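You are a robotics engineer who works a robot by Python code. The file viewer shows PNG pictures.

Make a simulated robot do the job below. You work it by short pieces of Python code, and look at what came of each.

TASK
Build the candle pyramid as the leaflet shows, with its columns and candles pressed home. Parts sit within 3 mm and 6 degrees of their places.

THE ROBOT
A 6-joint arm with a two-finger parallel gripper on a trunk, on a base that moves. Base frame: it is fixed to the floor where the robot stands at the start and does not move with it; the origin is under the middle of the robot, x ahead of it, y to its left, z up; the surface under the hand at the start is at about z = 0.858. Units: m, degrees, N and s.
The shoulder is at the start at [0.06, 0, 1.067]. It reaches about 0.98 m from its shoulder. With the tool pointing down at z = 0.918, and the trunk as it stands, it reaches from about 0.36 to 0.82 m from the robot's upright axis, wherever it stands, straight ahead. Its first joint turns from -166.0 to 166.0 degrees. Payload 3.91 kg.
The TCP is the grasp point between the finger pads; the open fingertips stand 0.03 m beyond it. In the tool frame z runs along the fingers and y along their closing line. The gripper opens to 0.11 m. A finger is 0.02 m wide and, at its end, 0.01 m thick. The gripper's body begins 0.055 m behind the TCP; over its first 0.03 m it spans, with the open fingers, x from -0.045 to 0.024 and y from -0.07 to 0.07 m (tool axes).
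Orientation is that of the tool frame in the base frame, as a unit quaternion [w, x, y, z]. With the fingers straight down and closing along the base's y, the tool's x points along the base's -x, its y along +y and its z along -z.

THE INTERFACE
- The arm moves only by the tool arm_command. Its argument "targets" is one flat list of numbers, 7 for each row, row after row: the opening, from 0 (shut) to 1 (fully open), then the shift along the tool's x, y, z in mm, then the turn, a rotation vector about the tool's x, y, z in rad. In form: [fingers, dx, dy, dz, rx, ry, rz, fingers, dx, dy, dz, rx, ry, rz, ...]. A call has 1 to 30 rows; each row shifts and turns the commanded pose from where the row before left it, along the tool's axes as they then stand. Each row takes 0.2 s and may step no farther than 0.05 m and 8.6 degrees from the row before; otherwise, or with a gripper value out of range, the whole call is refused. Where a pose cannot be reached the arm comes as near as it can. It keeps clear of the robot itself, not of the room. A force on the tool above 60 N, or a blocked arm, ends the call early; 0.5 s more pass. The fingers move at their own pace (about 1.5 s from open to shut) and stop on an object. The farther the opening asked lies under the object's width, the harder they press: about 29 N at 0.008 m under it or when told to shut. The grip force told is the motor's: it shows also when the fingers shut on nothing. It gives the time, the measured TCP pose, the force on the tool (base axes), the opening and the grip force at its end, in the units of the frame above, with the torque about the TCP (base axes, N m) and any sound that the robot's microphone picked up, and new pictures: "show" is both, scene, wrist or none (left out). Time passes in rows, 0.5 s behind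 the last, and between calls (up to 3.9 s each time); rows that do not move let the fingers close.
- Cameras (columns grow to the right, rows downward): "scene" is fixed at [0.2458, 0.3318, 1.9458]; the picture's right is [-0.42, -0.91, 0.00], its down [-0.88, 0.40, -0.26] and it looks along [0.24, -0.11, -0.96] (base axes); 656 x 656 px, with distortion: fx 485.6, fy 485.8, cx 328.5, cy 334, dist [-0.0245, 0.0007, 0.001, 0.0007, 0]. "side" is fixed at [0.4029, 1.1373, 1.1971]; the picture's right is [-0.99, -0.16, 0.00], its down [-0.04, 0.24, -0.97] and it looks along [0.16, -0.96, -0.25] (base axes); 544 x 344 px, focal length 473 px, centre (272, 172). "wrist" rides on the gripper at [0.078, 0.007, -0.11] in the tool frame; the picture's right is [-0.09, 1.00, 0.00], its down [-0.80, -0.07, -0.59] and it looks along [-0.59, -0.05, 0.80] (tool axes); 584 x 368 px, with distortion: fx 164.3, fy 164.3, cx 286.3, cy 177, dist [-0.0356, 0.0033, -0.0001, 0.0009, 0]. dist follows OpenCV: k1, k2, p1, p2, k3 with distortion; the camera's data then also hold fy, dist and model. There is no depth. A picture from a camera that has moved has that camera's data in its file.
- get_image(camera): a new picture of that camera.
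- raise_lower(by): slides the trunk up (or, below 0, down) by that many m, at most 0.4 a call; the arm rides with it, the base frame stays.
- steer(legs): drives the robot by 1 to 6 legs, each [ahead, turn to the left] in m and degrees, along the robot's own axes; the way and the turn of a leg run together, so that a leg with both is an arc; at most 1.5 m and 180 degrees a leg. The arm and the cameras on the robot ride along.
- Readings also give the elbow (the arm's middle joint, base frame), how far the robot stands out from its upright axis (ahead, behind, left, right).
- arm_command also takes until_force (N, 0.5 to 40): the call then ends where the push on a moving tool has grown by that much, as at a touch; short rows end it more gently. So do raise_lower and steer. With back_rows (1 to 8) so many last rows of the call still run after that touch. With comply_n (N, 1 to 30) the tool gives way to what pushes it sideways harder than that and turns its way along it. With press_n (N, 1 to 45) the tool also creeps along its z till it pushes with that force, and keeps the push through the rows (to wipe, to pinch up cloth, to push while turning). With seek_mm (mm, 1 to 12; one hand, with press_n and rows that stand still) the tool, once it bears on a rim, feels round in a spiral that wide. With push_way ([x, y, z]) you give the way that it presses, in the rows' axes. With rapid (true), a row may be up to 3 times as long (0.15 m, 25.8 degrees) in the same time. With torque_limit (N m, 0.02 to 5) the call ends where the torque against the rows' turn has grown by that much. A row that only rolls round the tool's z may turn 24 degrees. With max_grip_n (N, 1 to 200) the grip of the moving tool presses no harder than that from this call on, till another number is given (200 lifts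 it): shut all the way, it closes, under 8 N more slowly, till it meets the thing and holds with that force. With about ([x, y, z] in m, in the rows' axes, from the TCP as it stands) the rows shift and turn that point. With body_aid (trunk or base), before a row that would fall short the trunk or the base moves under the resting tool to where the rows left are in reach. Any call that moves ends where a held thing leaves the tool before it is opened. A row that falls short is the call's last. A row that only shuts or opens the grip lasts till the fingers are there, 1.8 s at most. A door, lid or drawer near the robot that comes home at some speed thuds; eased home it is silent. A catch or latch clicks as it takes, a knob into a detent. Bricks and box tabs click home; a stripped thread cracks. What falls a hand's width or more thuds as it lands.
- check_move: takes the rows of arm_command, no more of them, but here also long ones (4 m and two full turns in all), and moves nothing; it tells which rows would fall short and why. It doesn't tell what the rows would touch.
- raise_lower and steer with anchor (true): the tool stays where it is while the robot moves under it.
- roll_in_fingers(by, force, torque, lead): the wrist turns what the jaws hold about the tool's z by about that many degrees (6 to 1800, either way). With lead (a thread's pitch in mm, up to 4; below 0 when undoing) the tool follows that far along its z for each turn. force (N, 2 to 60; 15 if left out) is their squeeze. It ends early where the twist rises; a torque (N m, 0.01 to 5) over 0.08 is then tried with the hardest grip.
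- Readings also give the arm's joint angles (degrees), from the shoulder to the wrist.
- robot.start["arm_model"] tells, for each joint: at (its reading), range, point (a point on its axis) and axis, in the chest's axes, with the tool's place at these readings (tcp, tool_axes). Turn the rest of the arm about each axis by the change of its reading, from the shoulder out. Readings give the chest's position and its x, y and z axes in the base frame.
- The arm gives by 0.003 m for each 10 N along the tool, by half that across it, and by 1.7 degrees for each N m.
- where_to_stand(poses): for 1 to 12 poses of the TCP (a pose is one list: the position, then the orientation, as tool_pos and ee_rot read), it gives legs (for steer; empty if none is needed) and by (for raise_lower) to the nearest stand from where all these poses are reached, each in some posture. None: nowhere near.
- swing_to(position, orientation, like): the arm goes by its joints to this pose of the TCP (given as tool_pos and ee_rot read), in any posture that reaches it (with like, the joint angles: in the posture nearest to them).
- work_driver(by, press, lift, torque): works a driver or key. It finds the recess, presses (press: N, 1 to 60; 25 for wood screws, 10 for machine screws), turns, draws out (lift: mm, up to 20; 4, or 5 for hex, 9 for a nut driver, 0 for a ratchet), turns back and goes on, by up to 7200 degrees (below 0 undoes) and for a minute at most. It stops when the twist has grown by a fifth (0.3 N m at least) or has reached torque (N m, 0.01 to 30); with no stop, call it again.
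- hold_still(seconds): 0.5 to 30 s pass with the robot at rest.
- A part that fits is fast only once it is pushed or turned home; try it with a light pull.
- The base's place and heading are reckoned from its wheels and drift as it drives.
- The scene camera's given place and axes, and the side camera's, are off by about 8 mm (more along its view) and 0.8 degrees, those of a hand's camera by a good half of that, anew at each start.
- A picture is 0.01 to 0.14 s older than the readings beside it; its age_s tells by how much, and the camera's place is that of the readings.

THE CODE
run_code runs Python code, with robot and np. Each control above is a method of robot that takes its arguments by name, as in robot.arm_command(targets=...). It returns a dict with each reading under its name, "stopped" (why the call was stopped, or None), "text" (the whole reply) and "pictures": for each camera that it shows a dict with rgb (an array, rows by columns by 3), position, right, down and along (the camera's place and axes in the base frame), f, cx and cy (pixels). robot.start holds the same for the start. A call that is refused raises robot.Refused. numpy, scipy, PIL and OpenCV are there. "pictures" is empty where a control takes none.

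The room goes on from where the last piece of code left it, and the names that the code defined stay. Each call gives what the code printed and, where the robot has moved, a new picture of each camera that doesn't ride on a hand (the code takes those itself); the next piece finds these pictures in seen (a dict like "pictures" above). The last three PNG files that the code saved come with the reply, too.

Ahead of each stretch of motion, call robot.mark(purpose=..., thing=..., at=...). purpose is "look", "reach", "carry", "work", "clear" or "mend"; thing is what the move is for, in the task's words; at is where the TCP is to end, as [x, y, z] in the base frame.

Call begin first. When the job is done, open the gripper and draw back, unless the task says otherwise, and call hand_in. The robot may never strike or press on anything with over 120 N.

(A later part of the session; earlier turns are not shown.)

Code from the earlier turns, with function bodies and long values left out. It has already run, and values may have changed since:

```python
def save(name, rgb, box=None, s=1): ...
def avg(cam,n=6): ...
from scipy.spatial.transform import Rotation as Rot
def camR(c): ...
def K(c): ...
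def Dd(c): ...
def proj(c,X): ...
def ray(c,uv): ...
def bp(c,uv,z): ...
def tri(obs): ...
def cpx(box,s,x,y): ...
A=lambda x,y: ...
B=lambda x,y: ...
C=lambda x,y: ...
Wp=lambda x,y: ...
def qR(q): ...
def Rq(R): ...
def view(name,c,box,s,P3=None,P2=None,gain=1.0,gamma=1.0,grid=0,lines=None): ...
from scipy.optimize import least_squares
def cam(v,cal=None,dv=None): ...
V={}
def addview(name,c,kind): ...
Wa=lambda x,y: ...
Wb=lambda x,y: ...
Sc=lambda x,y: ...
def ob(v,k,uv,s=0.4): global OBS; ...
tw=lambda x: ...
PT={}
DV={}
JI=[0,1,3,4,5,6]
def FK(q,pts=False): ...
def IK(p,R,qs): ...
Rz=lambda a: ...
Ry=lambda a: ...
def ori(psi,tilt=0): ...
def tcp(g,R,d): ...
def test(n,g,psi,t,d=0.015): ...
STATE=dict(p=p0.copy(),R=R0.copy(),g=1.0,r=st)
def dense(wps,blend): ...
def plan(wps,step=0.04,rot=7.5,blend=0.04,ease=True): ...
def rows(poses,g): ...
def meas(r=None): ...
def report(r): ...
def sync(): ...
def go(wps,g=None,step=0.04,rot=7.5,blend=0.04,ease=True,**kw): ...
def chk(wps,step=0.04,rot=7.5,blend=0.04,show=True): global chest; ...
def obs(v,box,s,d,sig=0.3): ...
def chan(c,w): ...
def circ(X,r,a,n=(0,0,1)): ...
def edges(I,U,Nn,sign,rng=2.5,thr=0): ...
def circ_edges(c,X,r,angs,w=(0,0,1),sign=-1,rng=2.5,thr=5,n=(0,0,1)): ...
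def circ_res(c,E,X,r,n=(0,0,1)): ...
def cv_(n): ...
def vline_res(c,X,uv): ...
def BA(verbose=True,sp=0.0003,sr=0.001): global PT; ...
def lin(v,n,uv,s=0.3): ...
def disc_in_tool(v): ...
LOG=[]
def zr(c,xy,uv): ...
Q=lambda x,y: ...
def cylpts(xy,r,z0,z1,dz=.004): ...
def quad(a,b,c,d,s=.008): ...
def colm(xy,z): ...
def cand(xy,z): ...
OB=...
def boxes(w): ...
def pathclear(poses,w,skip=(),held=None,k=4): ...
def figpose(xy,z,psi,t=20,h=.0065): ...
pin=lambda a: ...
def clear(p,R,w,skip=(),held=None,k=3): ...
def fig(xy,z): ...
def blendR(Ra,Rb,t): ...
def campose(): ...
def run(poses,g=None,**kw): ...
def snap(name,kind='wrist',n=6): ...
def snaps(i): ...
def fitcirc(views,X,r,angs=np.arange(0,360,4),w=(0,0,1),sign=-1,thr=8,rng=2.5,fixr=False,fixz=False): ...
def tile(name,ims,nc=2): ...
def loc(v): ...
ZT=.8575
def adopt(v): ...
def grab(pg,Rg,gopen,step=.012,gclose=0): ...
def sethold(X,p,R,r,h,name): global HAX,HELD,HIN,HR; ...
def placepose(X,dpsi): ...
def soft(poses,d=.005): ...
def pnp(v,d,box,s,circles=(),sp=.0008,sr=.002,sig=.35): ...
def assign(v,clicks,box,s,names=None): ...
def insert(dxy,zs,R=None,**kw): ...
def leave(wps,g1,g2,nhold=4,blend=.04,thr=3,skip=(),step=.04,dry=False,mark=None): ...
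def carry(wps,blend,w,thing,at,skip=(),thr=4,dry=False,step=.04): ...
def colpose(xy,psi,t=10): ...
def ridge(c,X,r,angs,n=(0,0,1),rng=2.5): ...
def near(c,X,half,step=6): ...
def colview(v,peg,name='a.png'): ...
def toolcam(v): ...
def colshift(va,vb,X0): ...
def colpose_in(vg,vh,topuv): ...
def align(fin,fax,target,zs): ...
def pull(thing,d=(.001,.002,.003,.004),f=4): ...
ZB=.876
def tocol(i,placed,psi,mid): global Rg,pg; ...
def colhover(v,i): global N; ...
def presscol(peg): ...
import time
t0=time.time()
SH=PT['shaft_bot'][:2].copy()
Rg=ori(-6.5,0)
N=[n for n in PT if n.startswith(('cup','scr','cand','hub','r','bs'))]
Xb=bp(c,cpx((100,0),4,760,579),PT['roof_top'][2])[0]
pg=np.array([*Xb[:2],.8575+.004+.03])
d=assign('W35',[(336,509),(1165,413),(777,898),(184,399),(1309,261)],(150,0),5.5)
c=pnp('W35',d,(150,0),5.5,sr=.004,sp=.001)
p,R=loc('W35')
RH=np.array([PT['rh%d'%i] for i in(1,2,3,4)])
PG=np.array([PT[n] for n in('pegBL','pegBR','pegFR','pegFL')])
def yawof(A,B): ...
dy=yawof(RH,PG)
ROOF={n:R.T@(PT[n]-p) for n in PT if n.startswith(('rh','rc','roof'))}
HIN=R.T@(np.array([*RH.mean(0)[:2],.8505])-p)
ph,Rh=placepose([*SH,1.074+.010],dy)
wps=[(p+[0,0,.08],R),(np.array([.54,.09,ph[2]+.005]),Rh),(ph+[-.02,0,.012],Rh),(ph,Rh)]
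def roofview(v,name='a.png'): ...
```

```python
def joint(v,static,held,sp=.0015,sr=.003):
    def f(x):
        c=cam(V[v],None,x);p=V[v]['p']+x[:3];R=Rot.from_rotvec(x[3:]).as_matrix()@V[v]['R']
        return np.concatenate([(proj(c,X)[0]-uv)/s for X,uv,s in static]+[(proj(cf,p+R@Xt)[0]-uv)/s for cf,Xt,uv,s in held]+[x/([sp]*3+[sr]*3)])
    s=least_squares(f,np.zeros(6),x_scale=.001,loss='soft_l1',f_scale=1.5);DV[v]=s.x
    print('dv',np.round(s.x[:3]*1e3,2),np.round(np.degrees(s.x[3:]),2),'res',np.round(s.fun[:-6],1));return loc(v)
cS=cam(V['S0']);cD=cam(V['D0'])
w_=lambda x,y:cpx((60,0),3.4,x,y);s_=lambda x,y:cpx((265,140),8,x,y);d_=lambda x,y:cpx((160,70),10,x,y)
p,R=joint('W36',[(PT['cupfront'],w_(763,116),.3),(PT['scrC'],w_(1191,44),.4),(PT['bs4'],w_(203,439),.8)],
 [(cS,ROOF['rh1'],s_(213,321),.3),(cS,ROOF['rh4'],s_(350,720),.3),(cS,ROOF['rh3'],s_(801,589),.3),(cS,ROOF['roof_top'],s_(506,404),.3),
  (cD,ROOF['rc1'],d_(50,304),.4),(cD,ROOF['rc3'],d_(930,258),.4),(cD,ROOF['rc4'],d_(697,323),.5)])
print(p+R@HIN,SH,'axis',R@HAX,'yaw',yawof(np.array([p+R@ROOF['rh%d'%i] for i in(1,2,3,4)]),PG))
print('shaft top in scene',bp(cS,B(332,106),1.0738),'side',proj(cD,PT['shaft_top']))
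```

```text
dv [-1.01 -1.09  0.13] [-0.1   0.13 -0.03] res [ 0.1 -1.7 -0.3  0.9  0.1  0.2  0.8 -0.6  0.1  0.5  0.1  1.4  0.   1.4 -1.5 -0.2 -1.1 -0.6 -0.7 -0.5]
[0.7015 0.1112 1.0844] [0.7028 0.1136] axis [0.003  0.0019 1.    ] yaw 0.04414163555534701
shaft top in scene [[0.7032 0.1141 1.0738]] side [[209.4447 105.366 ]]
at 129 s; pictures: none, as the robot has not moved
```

```python
adopt('W36');X=p+R@HIN
tgt=X[:2]+[.0015,.0025]
poses=align(HIN,HAX,tgt,[1.081,1.077,1.074,1.071,1.068,1.064]+list(np.arange(1.059,1.017,-.005)))
run(poses,0,until_force=8,comply_n=2)
print(STATE['p']+STATE['R']@HIN)
snaps(37);C_=roofview('W37')
view('b.png',cam(V['S37']),(265,150,395,280),8,[[*x[:2],ZB+.1375] for x in PG],grid=10,gamma=.8,lines=[np.array(C_)])
view('c.png',cam(V['D37']),(160,90,280,170),10,[PT['shaft_top']],grid=10,gamma=.8,lines=[np.array(C_)])
```

```text
t 132.0 stop None pos [0.7032 0.1132 1.059 ] err mm [ 0.6 -0.6  0.2] rot [ 0.18 -0.48 -0.01] F [0.1, 0.3, -1.6] T [0.02, -0.02, 0.02] w 0.0294 28.6 q [-10.0, 40.5, 0.0, 68.2, 0.0, 70.8, 17.8]
   >> joints allow a turn about the tool's z of: [150.0, -190.0]
   est [0.7036 0.1135 1.0588]
[0.7043 0.1136 1.0191]
at 132 s; pictures: scene, side, a.png, b.png, c.png
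```

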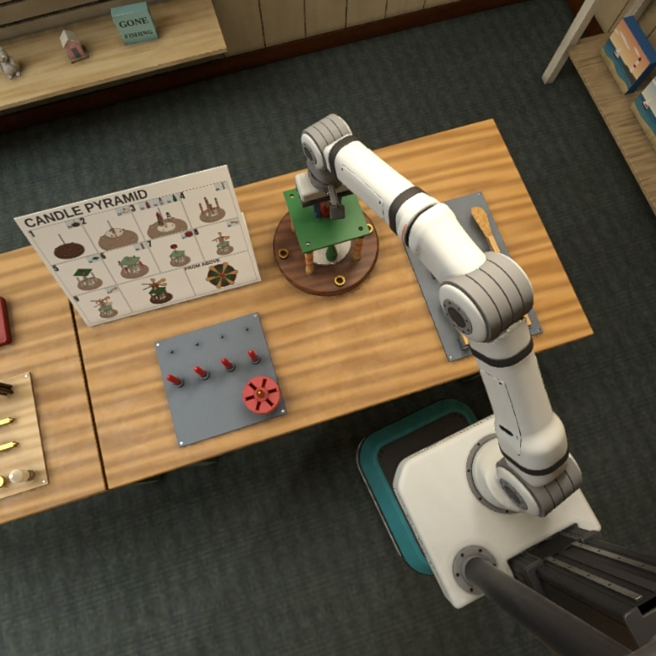

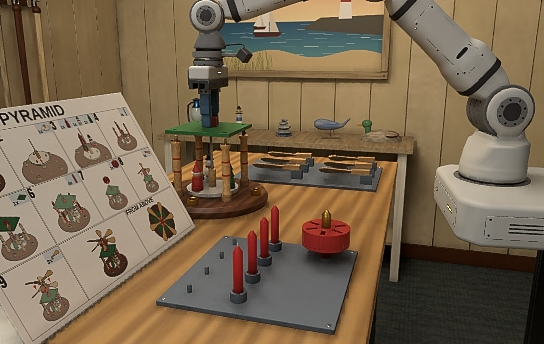

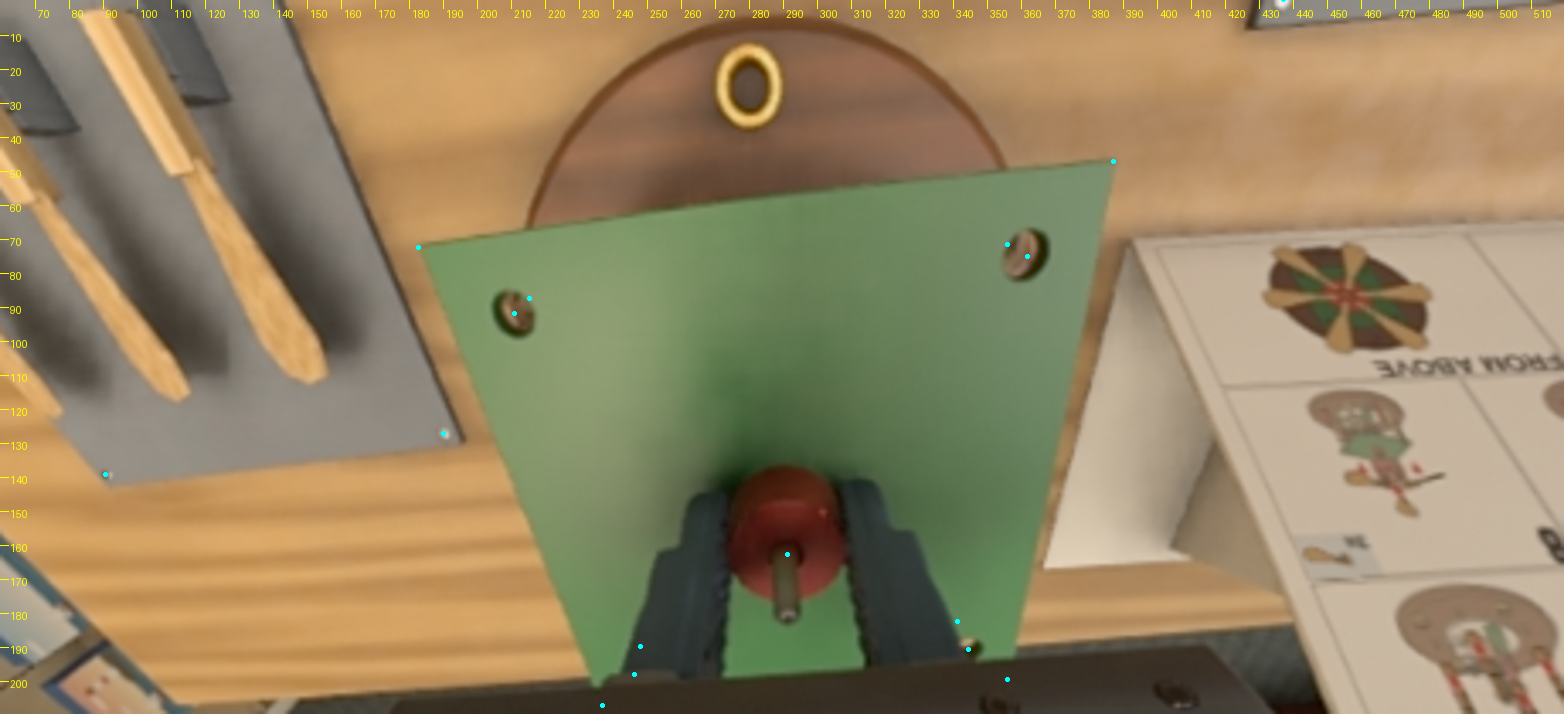

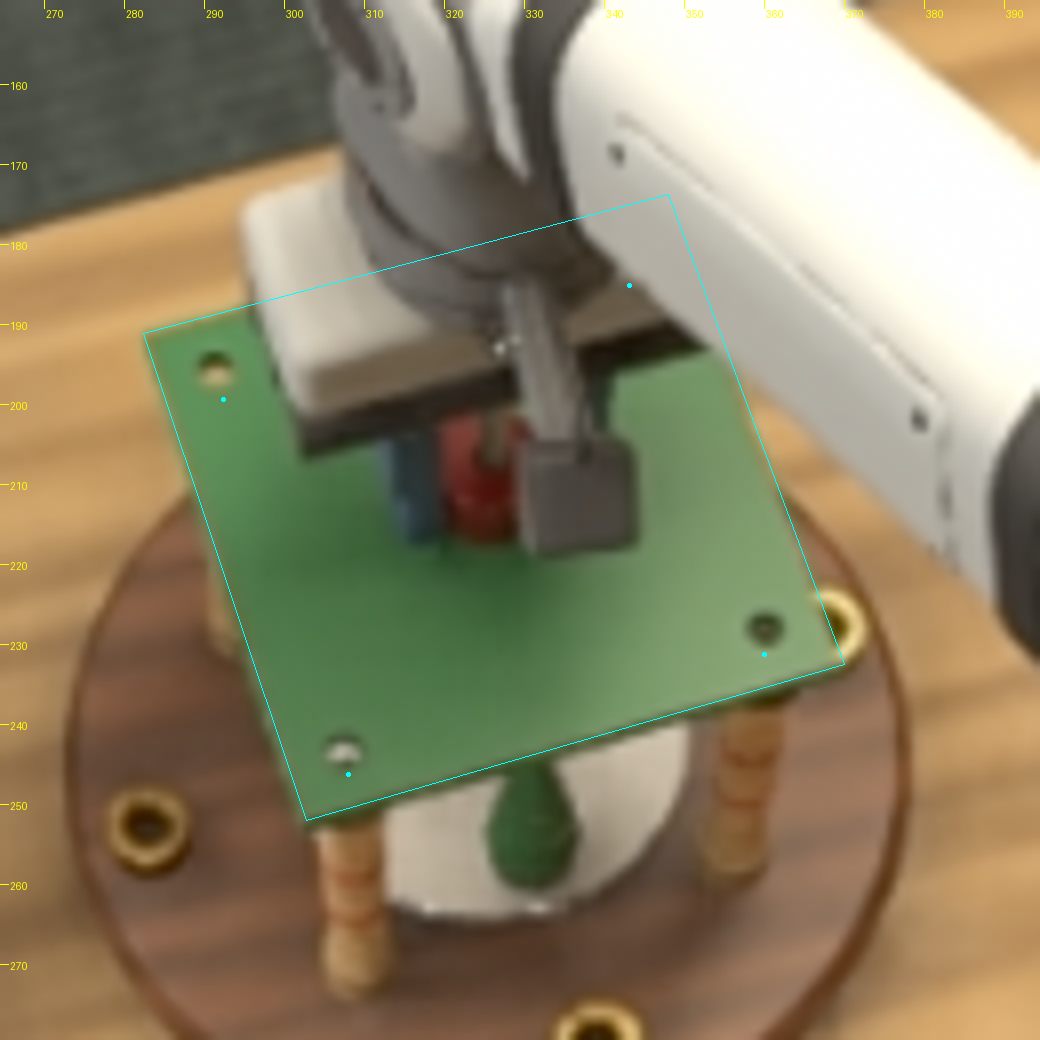

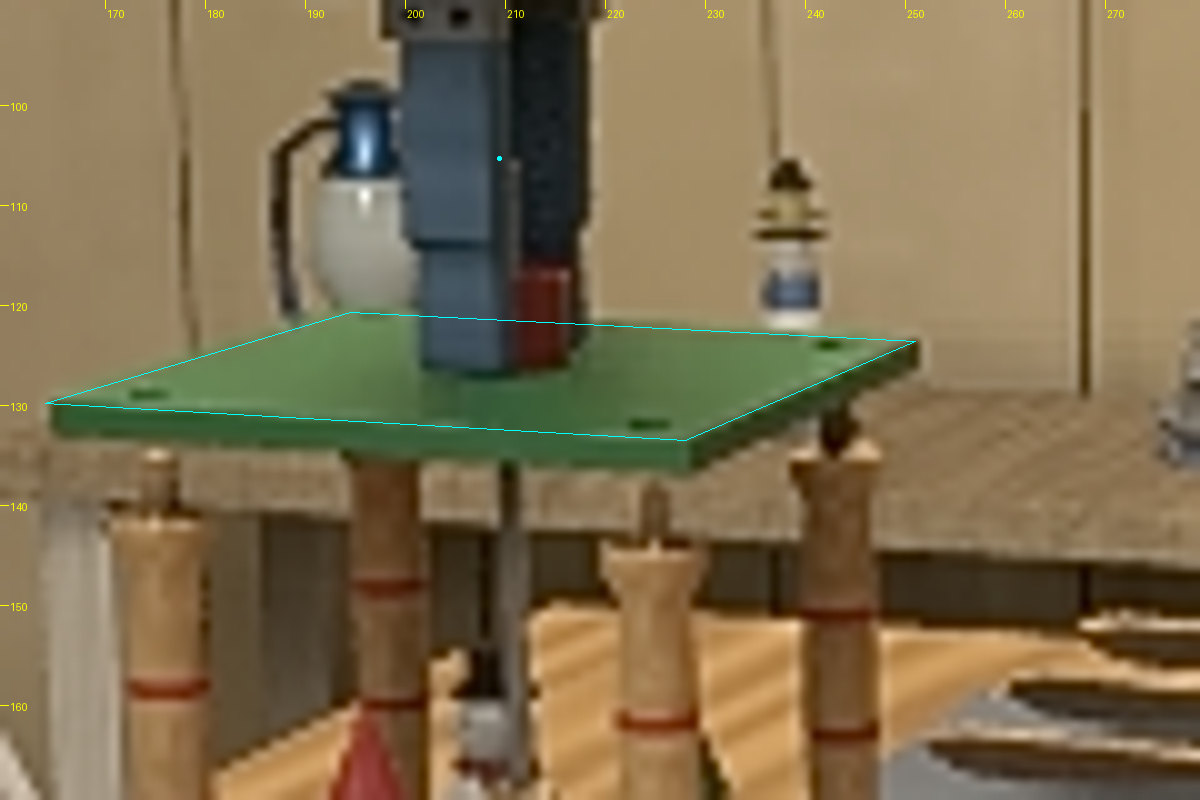

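```python
s_=lambda x,y:cpx((265,150),8,x,y);d_=lambda x,y:cpx((160,90),10,x,y)
p,R=joint('W37',[(PT['cupfront'],w_(749,87),.3),(PT['bs3'],w_(444,434),.4),(PT['shaft_top'],w_(788,614),.4)],
 [(cS,ROOF['rh1'],s_(216,371),.3),(cS,ROOF['rh4'],s_(343,751),.3),(cS,ROOF['rh3'],s_(765,629),.3),
  (cD,ROOF['rh1'],d_(147,394),.3),(cD,ROOF['rh4'],d_(650,424),.3),(cD,ROOF['rh3'],d_(828,344),.3)])
H=np.array([p+R@ROOF['rh%d'%i] for i in(1,2,3,4)]);dy=yawof(H,PG)
print(p+R@HIN,SH,'axis',R@HAX,'yaw',dy,np.round((H-PG)[:,:2]*1e3,1))
adopt('W37');STATE0=STATE['R'].copy()
poses=align(HIN,HAX,SH,np.arange(1.016,.9935,-.003))
poses=[(pp,Rz(dy)@RR) for pp,RR in poses]
if abs(dy)<1.5:
    run(poses,0,until_force=8,comply_n=2);print(STATE['p']+STATE['R']@HIN)
    snaps(38);C_=roofview('W38')
    view('c.png',cam(V['D38']),(160,90,280,170),10,[PT['shaft_top']],grid=10,gamma=.8)
```

```text
dv [-0.38  0.57  0.78] [0.04 0.18 0.07] res [ 0.4 -0.6 -0.2  0.3 -0.3  0.4 -0.2 -0.6  0.1  0.4  0.5  0.7  0.1 -0.  -2.1 -0.8  1.3  0.1]
[0.7038 0.1142 1.0198] [0.7028 0.1136] axis [-0.0059 -0.004   1.    ] yaw -0.03240132353845361 [[1.2 0.8]
 [1.  0.4]
 [0.8 0.3]
 [0.7 0.7]]
t 134.1 stop stopped in row 8: the force on the tool changed by as much as was asked; the commanded pose now lies on the row's line, as far along as the tool got pos [0.7028 0.1114 1.0405] err mm [ 0.3 -2.3  5.7] rot [ 0.1  -0.02 -0.4 ] F [0.6, -0.7, 2.3] T [0.14, 0.15, 0.04] w 0.0294 29.5 q [-9.9, 41.4, 0.0, 69.4, 0.0, 69.2, 18.0]
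   >> joints allow a turn about the tool's z of: [150.0, -190.0] | stopped in row 8: the force on the tool changed by as much as was asked; the commanded pose now lies on the row's line, as far along as the tool got
   est [0.7032 0.1121 1.0403]
[0.7035 0.1121 1.0005]
at 134 s; pictures: scene, side, a.png, c.png
```

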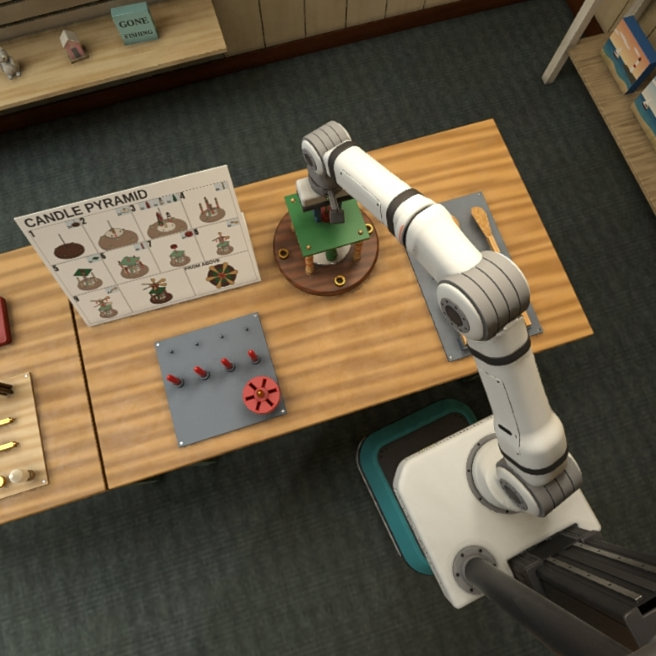

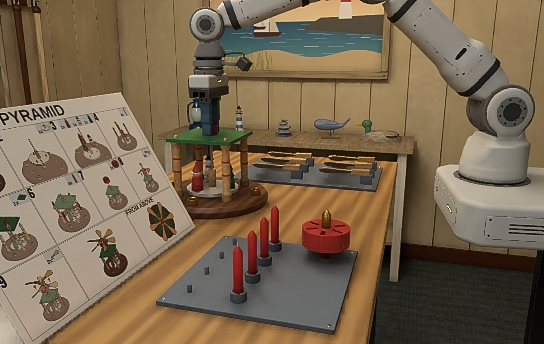

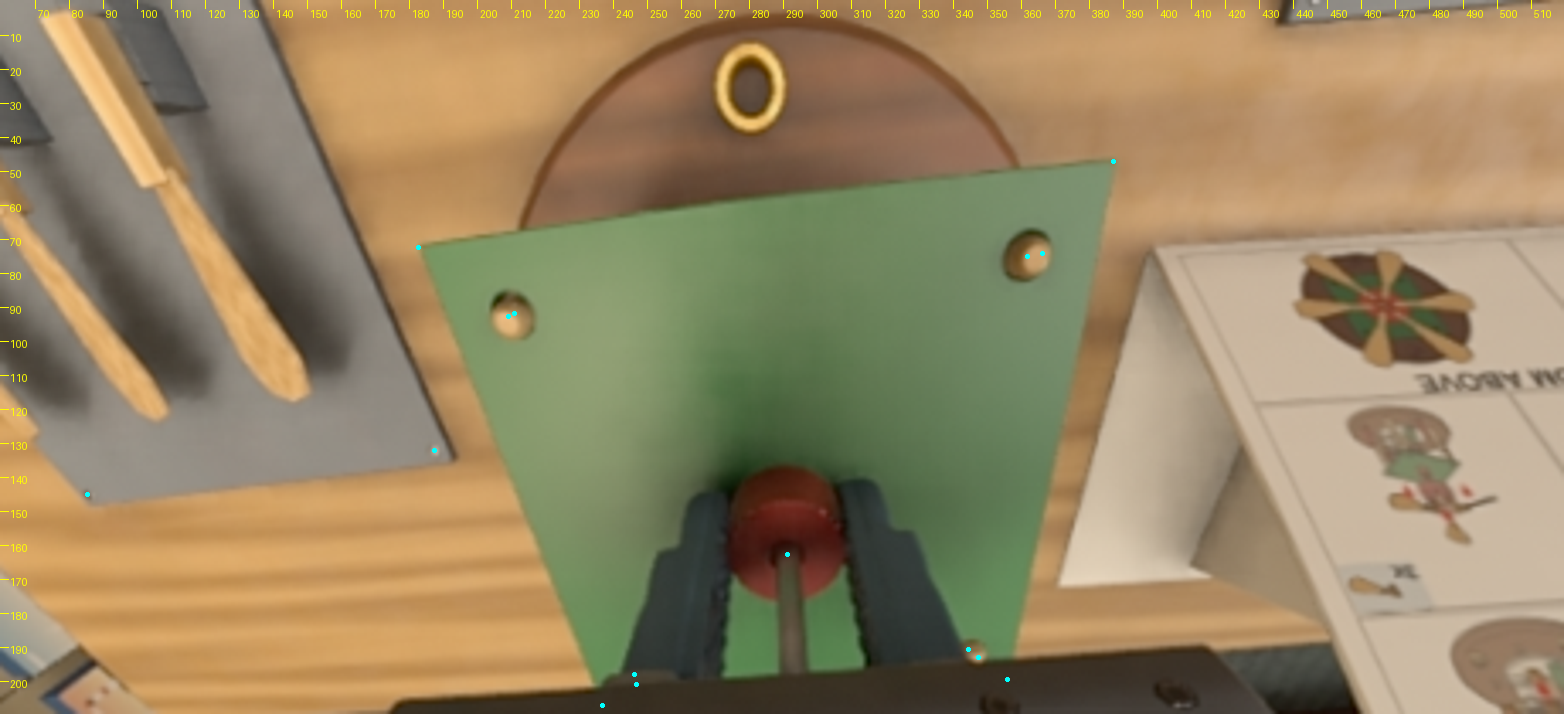

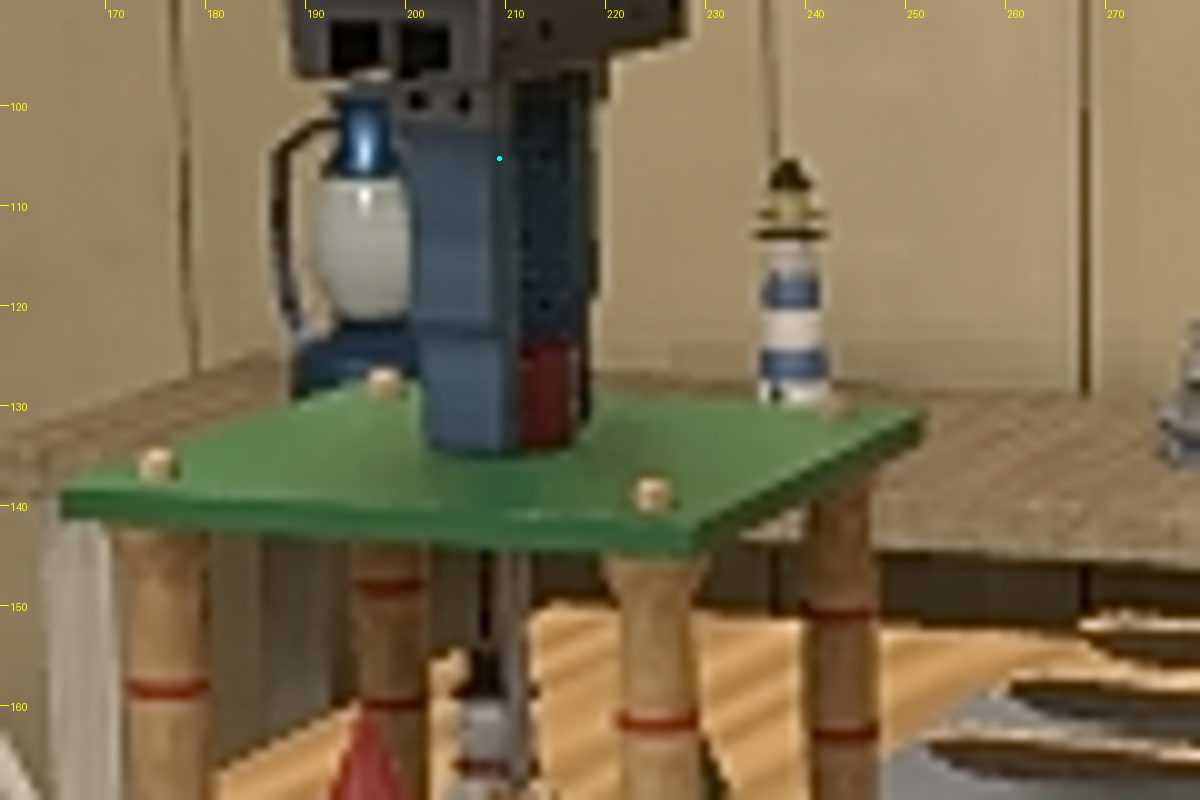

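```python
robot.mark(purpose='clear',thing='roof',at=[float(x) for x in STATE['p']+[0,0,.105]])
run([(STATE['p'],STATE['R'])],.40)
r=robot.raise_lower(by=0.105);STATE['r']=r;STATE['p']=STATE['p']+[0,0,.105];report(r)
print(r['chest position'],r['trunk travel left (down, up)']);chest=np.array(r['chest position'])
p1,R1=meas(r);p2,R2=campose();STATE['p']=(STATE['p']+p1+p2)/3;print(STATE['p'],FK(r['joint angles'])[0])
YAW=-7.55
e1=Rz(YAW)[:,0];e2=Rz(YAW)[:,1];S3=np.array([*SH,0])
OB['roof']=np.vstack([quad(*[S3+.0725*(a*e1+b*e2)+[0,0,z] for a,b in((-1,-1),(1,-1),(1,1),(-1,1))],s=.004) for z in(1.0,1.0075)]+[cylpts(SH,.015,1.007,1.03)])
def candpose(xy,z,psi): return np.array([xy[0],xy[1],z+.056+.03]),ori(psi,0)
for n,ps in(('cupback',(150,160,170)),('cupleft',(-98,-85)),('cupright',(82,70)),('cupfront',(-7,5))):
    for psi in ps:
        p,R=candpose(PT[n],ZB,psi);q,e=IK(p,R,[0,50,0,60,0,70,7-psi]);print(n,psi,clear(p,R,.026,[n]),np.round(q[JI]),round(e,1))
snaps(39)
view('a.png',cam(V['W39']),(100,0,480,210),4,None,grid=10,gamma=.7)
```

```text
t 134.7 stop None pos [0.7029 0.1114 1.0401] err mm [-0.3 -0.7 -0.2] rot [-0.02 -0.02 -0.  ] F [-0.1, -0.1, -1.4] T [0.03, 0.01, 0.04] w 0.0442 0.1 q [-9.9, 41.4, 0.0, 69.4, 0.0, 69.2, 18.0]
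   >> mean force: [0.08, 0.07, 0.46] | joints allow a turn about the tool's z of: [150.0, -190.0]
   est [0.7032 0.1122 1.0401]
t 136.7 stop None pos [0.7035 0.1133 1.145 ] err mm [ 0.3  1.1 -0.1] rot [-0.03 -0.02 -0.01] F [-0.3, 0.0, -0.6] T [0.0, -0.01, 0.05] w 0.0442 0.0 q [-9.9, 41.5, 0.0, 69.5, 0.0, 69.1, 18.0]
[0.0002, 0.0001, 1.1724] [-0.597, 0.013]
[0.7032 0.1127 1.145 ] [0.7024 0.1122 1.1449]
cupback 150 [(7.9, 'cpegBR', 'body'), (9.5, 'roof', 'body'), (23.8, 'cpegBL', 'box')] [  -8.   73.   37.    0.   70. -142.] 0.0
cupback 160 [(7.4, 'cpegBR', 'body'), (9.5, 'roof', 'body'), (27.0, 'cpegBL', 'body')] [  -8.   73.   37.    0.   70. -152.] 0.0
cupback 170 [(10.6, 'roof', 'body'), (15.8, 'cpegBR', 'body'), (20.3, 'cpegBL', 'body')] [  -8.   73.   37.    0.   70. -162.] 0.0
cupleft -98 [(11.8, 'roof', 'body'), (17.6, 'cpegBL', 'body'), (18.7, 'cpegFL', 'body')] [-18.  60.  64.   0.  56. 116.] 0.0
cupleft -85 [(7.1, 'cpegFL', 'body'), (9.5, 'roof', 'body'), (27.0, 'cpegBL', 'body')] [-18.  60.  64.   0.  56. 103.] 0.0
cupright 82 [(11.9, 'roof', 'body'), (18.2, 'cpegFR', 'body'), (19.0, 'cpegBR', 'body')] [ -1.  51.  83.  -0.  46. -81.] 0.0
cupright 70 [(7.8, 'cpegFR', 'body'), (9.5, 'roof', 'body'), (26.9, 'cpegBR', 'box')] [ -1.  51.  83.  -0.  46. -69.] 0.0
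cupfront -7 [(11.7, 'roof', 'body'), (17.9, 'cpegFR', 'body'), (18.9, 'cpegFL', 'body')] [-13.  43. 100.  -0.  37.  20.] 0.0
cupfront 5 [(7.2, 'cpegFR', 'body'), (9.5, 'roof', 'body'), (27.2, 'cpegFL', 'body')] [-13.  43. 100.  -0.  37.   8.] 0.0
at 137 s; pictures: scene, side, a.png
```

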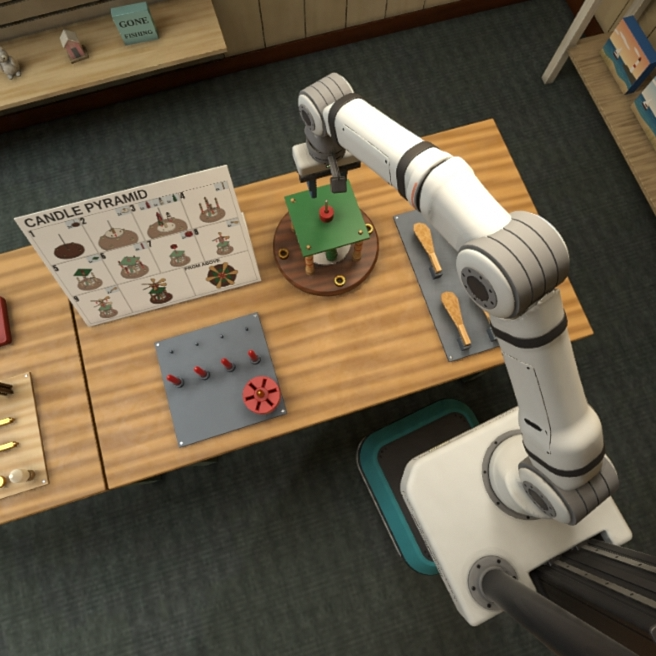

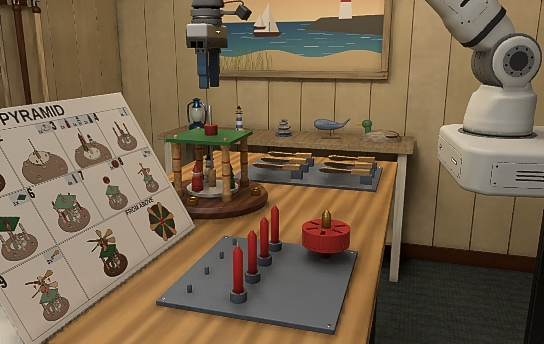

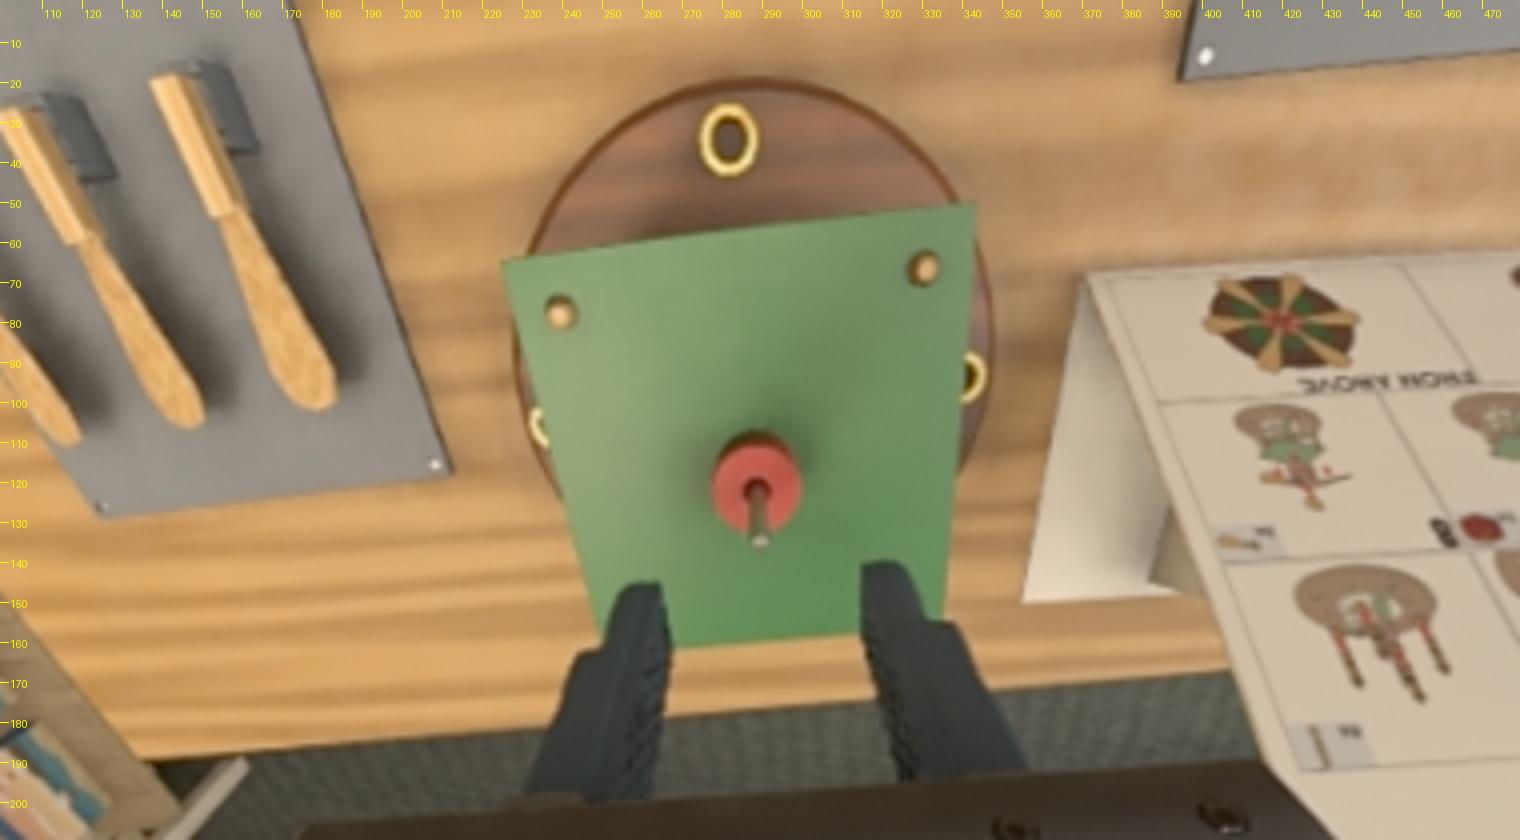

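```python
pnp('W39',dict(cupfront=(729,139),scrC=(1206,55),bs3=(435,465),shaft_top=(761,541)),(100,0),4);adopt('W39')
for i in range(1,5): OB['cand%d'%i]=np.vstack([cand(PT['cand%d'%i],ZT)]);OB['hold%d'%i]=cylpts(PT['cand%d'%i],.012,ZT,ZT+.013)
def candhover(v,i):
    c=cam(V[v]);xy=PT['cand%d'%i][:2]
    L=[circ([*xy,ZT+.012],.0118,np.arange(0,361,10)),circ([*xy,ZT+.070],.007,np.arange(0,361,10))]
    view('a.png',c,(240,85,340,185),11,[[*xy,.9375],[*xy,.9435]],grid=10,gamma=.7,lines=L)
pg,Rg=candpose(PT['cand4'],ZT,70)
wps=[(np.array([.59,.27,1.10]),ori(40,0)),(pg+[0,0,.08],Rg),(pg+[0,0,.022],Rg)]
poses=plan(wps,blend=[.08,.04]);print(pathclear(poses,.033))
robot.mark(purpose='reach',thing='candle',at=list(pg));run(poses,.30)
snaps(40);candhover('W40',4)
```

```text
W39 dv [-0.75  0.57 -0.23] [-0.04  0.07 -0.04] {'cupfront': [0.1, -0.5], 'scrC': [-0.3, 0.1], 'bs3': [-0.1, -0.1], 'shaft_top': [0.2, 0.0]} []
[(10.0, 'cand4', 'tip+', 13), (33.1, 'hub', 'tip+', 13), (33.3, 'shaft', 'tip-', 1), (41.1, 'cand3', 'tip+', 13)]
t 140.0 stop None pos [0.5178 0.3782 0.9686] err mm [ 1.4 -1.9  3.1] rot [ 0.07 -0.09 -0.04] F [0.2, -1.1, 0.2] T [-0.01, 0.01, 0.04] w 0.0333 0.1 q [-39.6, 46.5, 0.0, 91.1, -0.1, 42.4, -30.3]
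   >> joints allow a turn about the tool's z of: [200.0, -140.0]
   est [0.517  0.3797 0.9662]
at 140 s; pictures: scene, side, a.png
```

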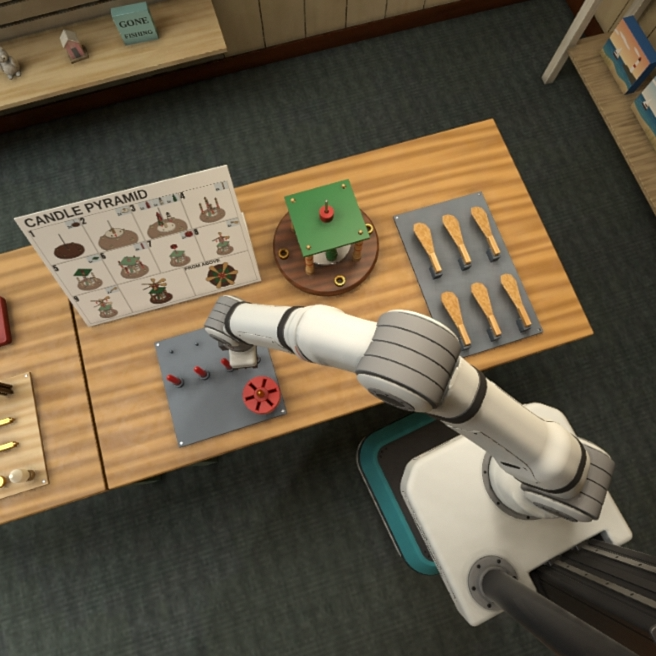

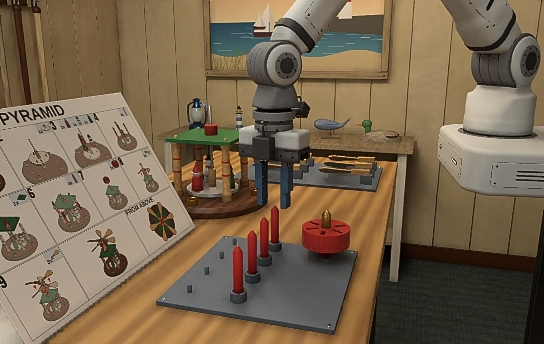

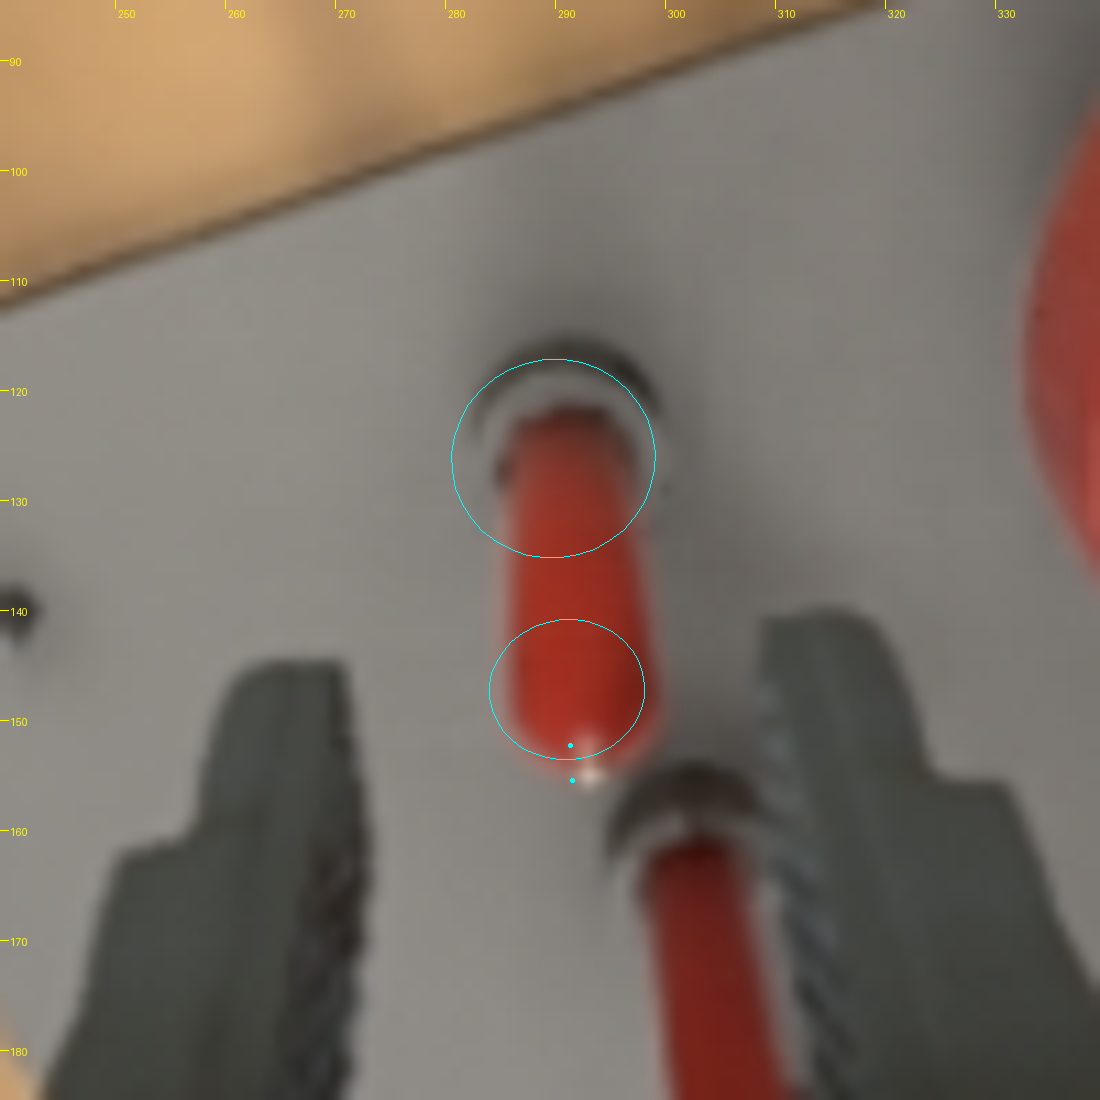

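```python
print(LOG[-1][:3],STATE['r']['chest position'])
p,R=loc('W40');h=.0333/2
F=[p+R@np.array([x,s*y,.03]) for x in(-.01,.01) for s in(-1,1) for y in(h,h+.01)]
view('b.png',cam(V['D40']),(245,180,305,225),18,F+[PT['cand4']],grid=10,gamma=.8)
N=[n for n in PT if n.startswith(('scr','cand','hub'))]
view('a.png',cam(V['W40']),(150,60,430,210),5.5,[PT[n] for n in N],grid=10,gamma=.7)
```

```text
(array([0.5164, 0.3801, 0.9655]), array([0.5178, 0.3782, 0.9686]), array([0.5183, 0.3801, 0.9659])) [0.0001, 0.0, 1.1725]
at 140 s; pictures: b.png, a.png
```

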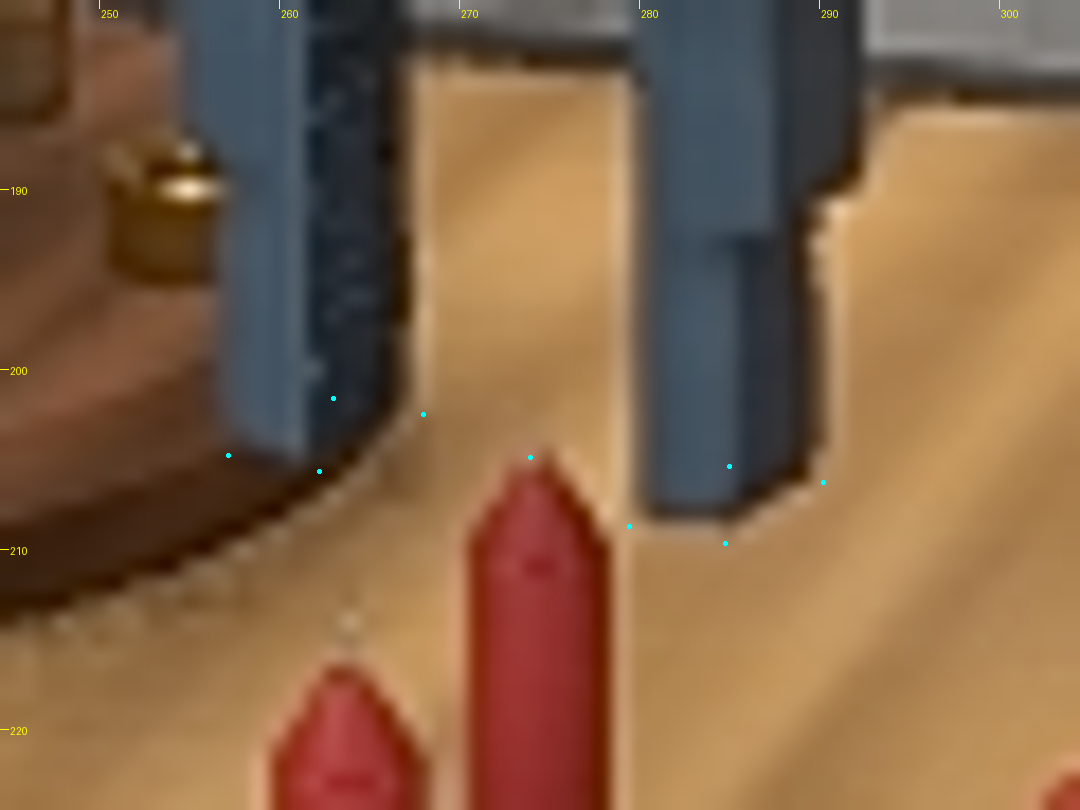

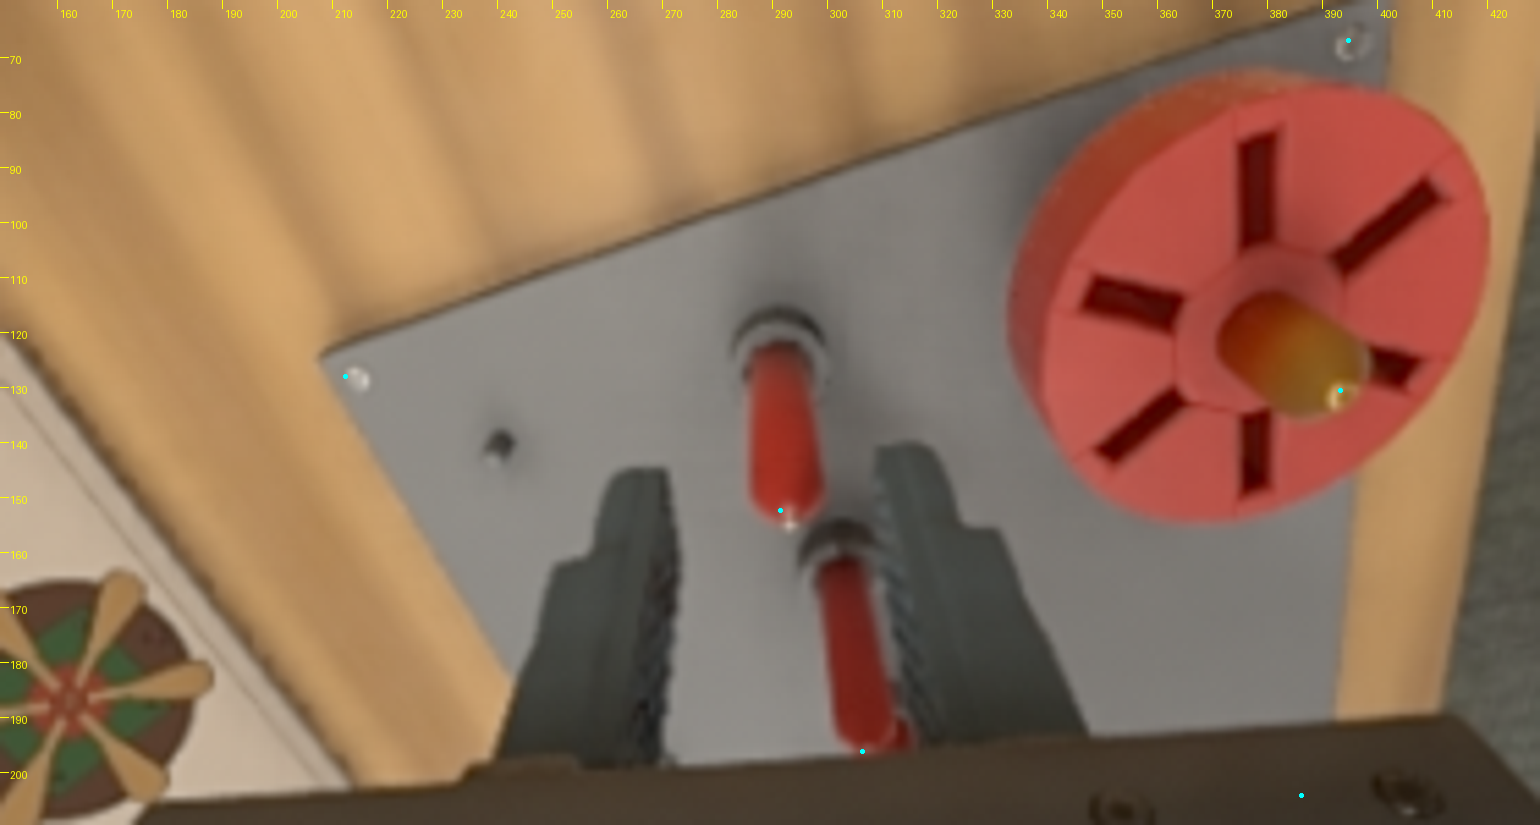

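```python
c=pnp('W40',dict(scrC=(357,379),scrB=(1351,44),hubtop=(1342,397)),(150,60),5.5,sp=.001);adopt('W40')
Tw=bp(c,cpx((240,85),11,591,776),.9435)[0];print(Tw,PT['cand4'])
pg,Rg=candpose(Tw,ZT,70);grab(pg,Rg,.30);snaps(41)
p,R=loc('W41');c=cam(V['W41'])
L=[circ([*Tw[:2],z],.007,np.arange(0,361,10)) for z in(ZT,ZT+.012,ZT+.07)]
im1=view(None,c,(260,100,320,185),11,[[*Tw[:2],.9435]],grid=10,gamma=.7,lines=L)
im2=view(None,cam(V['D41']),(245,180,305,265),11,[Tw],grid=10,gamma=.8,lines=L);tile('a.png',[im1,im2])
```

```text
W40 dv [ 0.19 -1.1   0.15] [ 0.01 -0.06 -0.  ] {'scrC': [-1.3, 0.1], 'scrB': [-0.0, 0.2], 'hubtop': [0.1, -0.3]} []
[0.5151 0.3794 0.9435] [0.5164 0.3801 0.9375]
t 141.8 stop None pos [0.5151 0.3797 0.9439] err mm [0.  0.3 0.4] rot [ 0.   -0.   -0.04] F [0.1, 0.6, 0.1] T [0.02, 0.0, -0.01] w 0.0126 28.8 q [-39.9, 48.8, 0.0, 91.2, -0.1, 40.0, -30.0]
   >> joints allow a turn about the tool's z of: [200.0, -140.0]
   est [0.5151 0.38   0.9435]
at 142 s; pictures: scene, side, a.png
```

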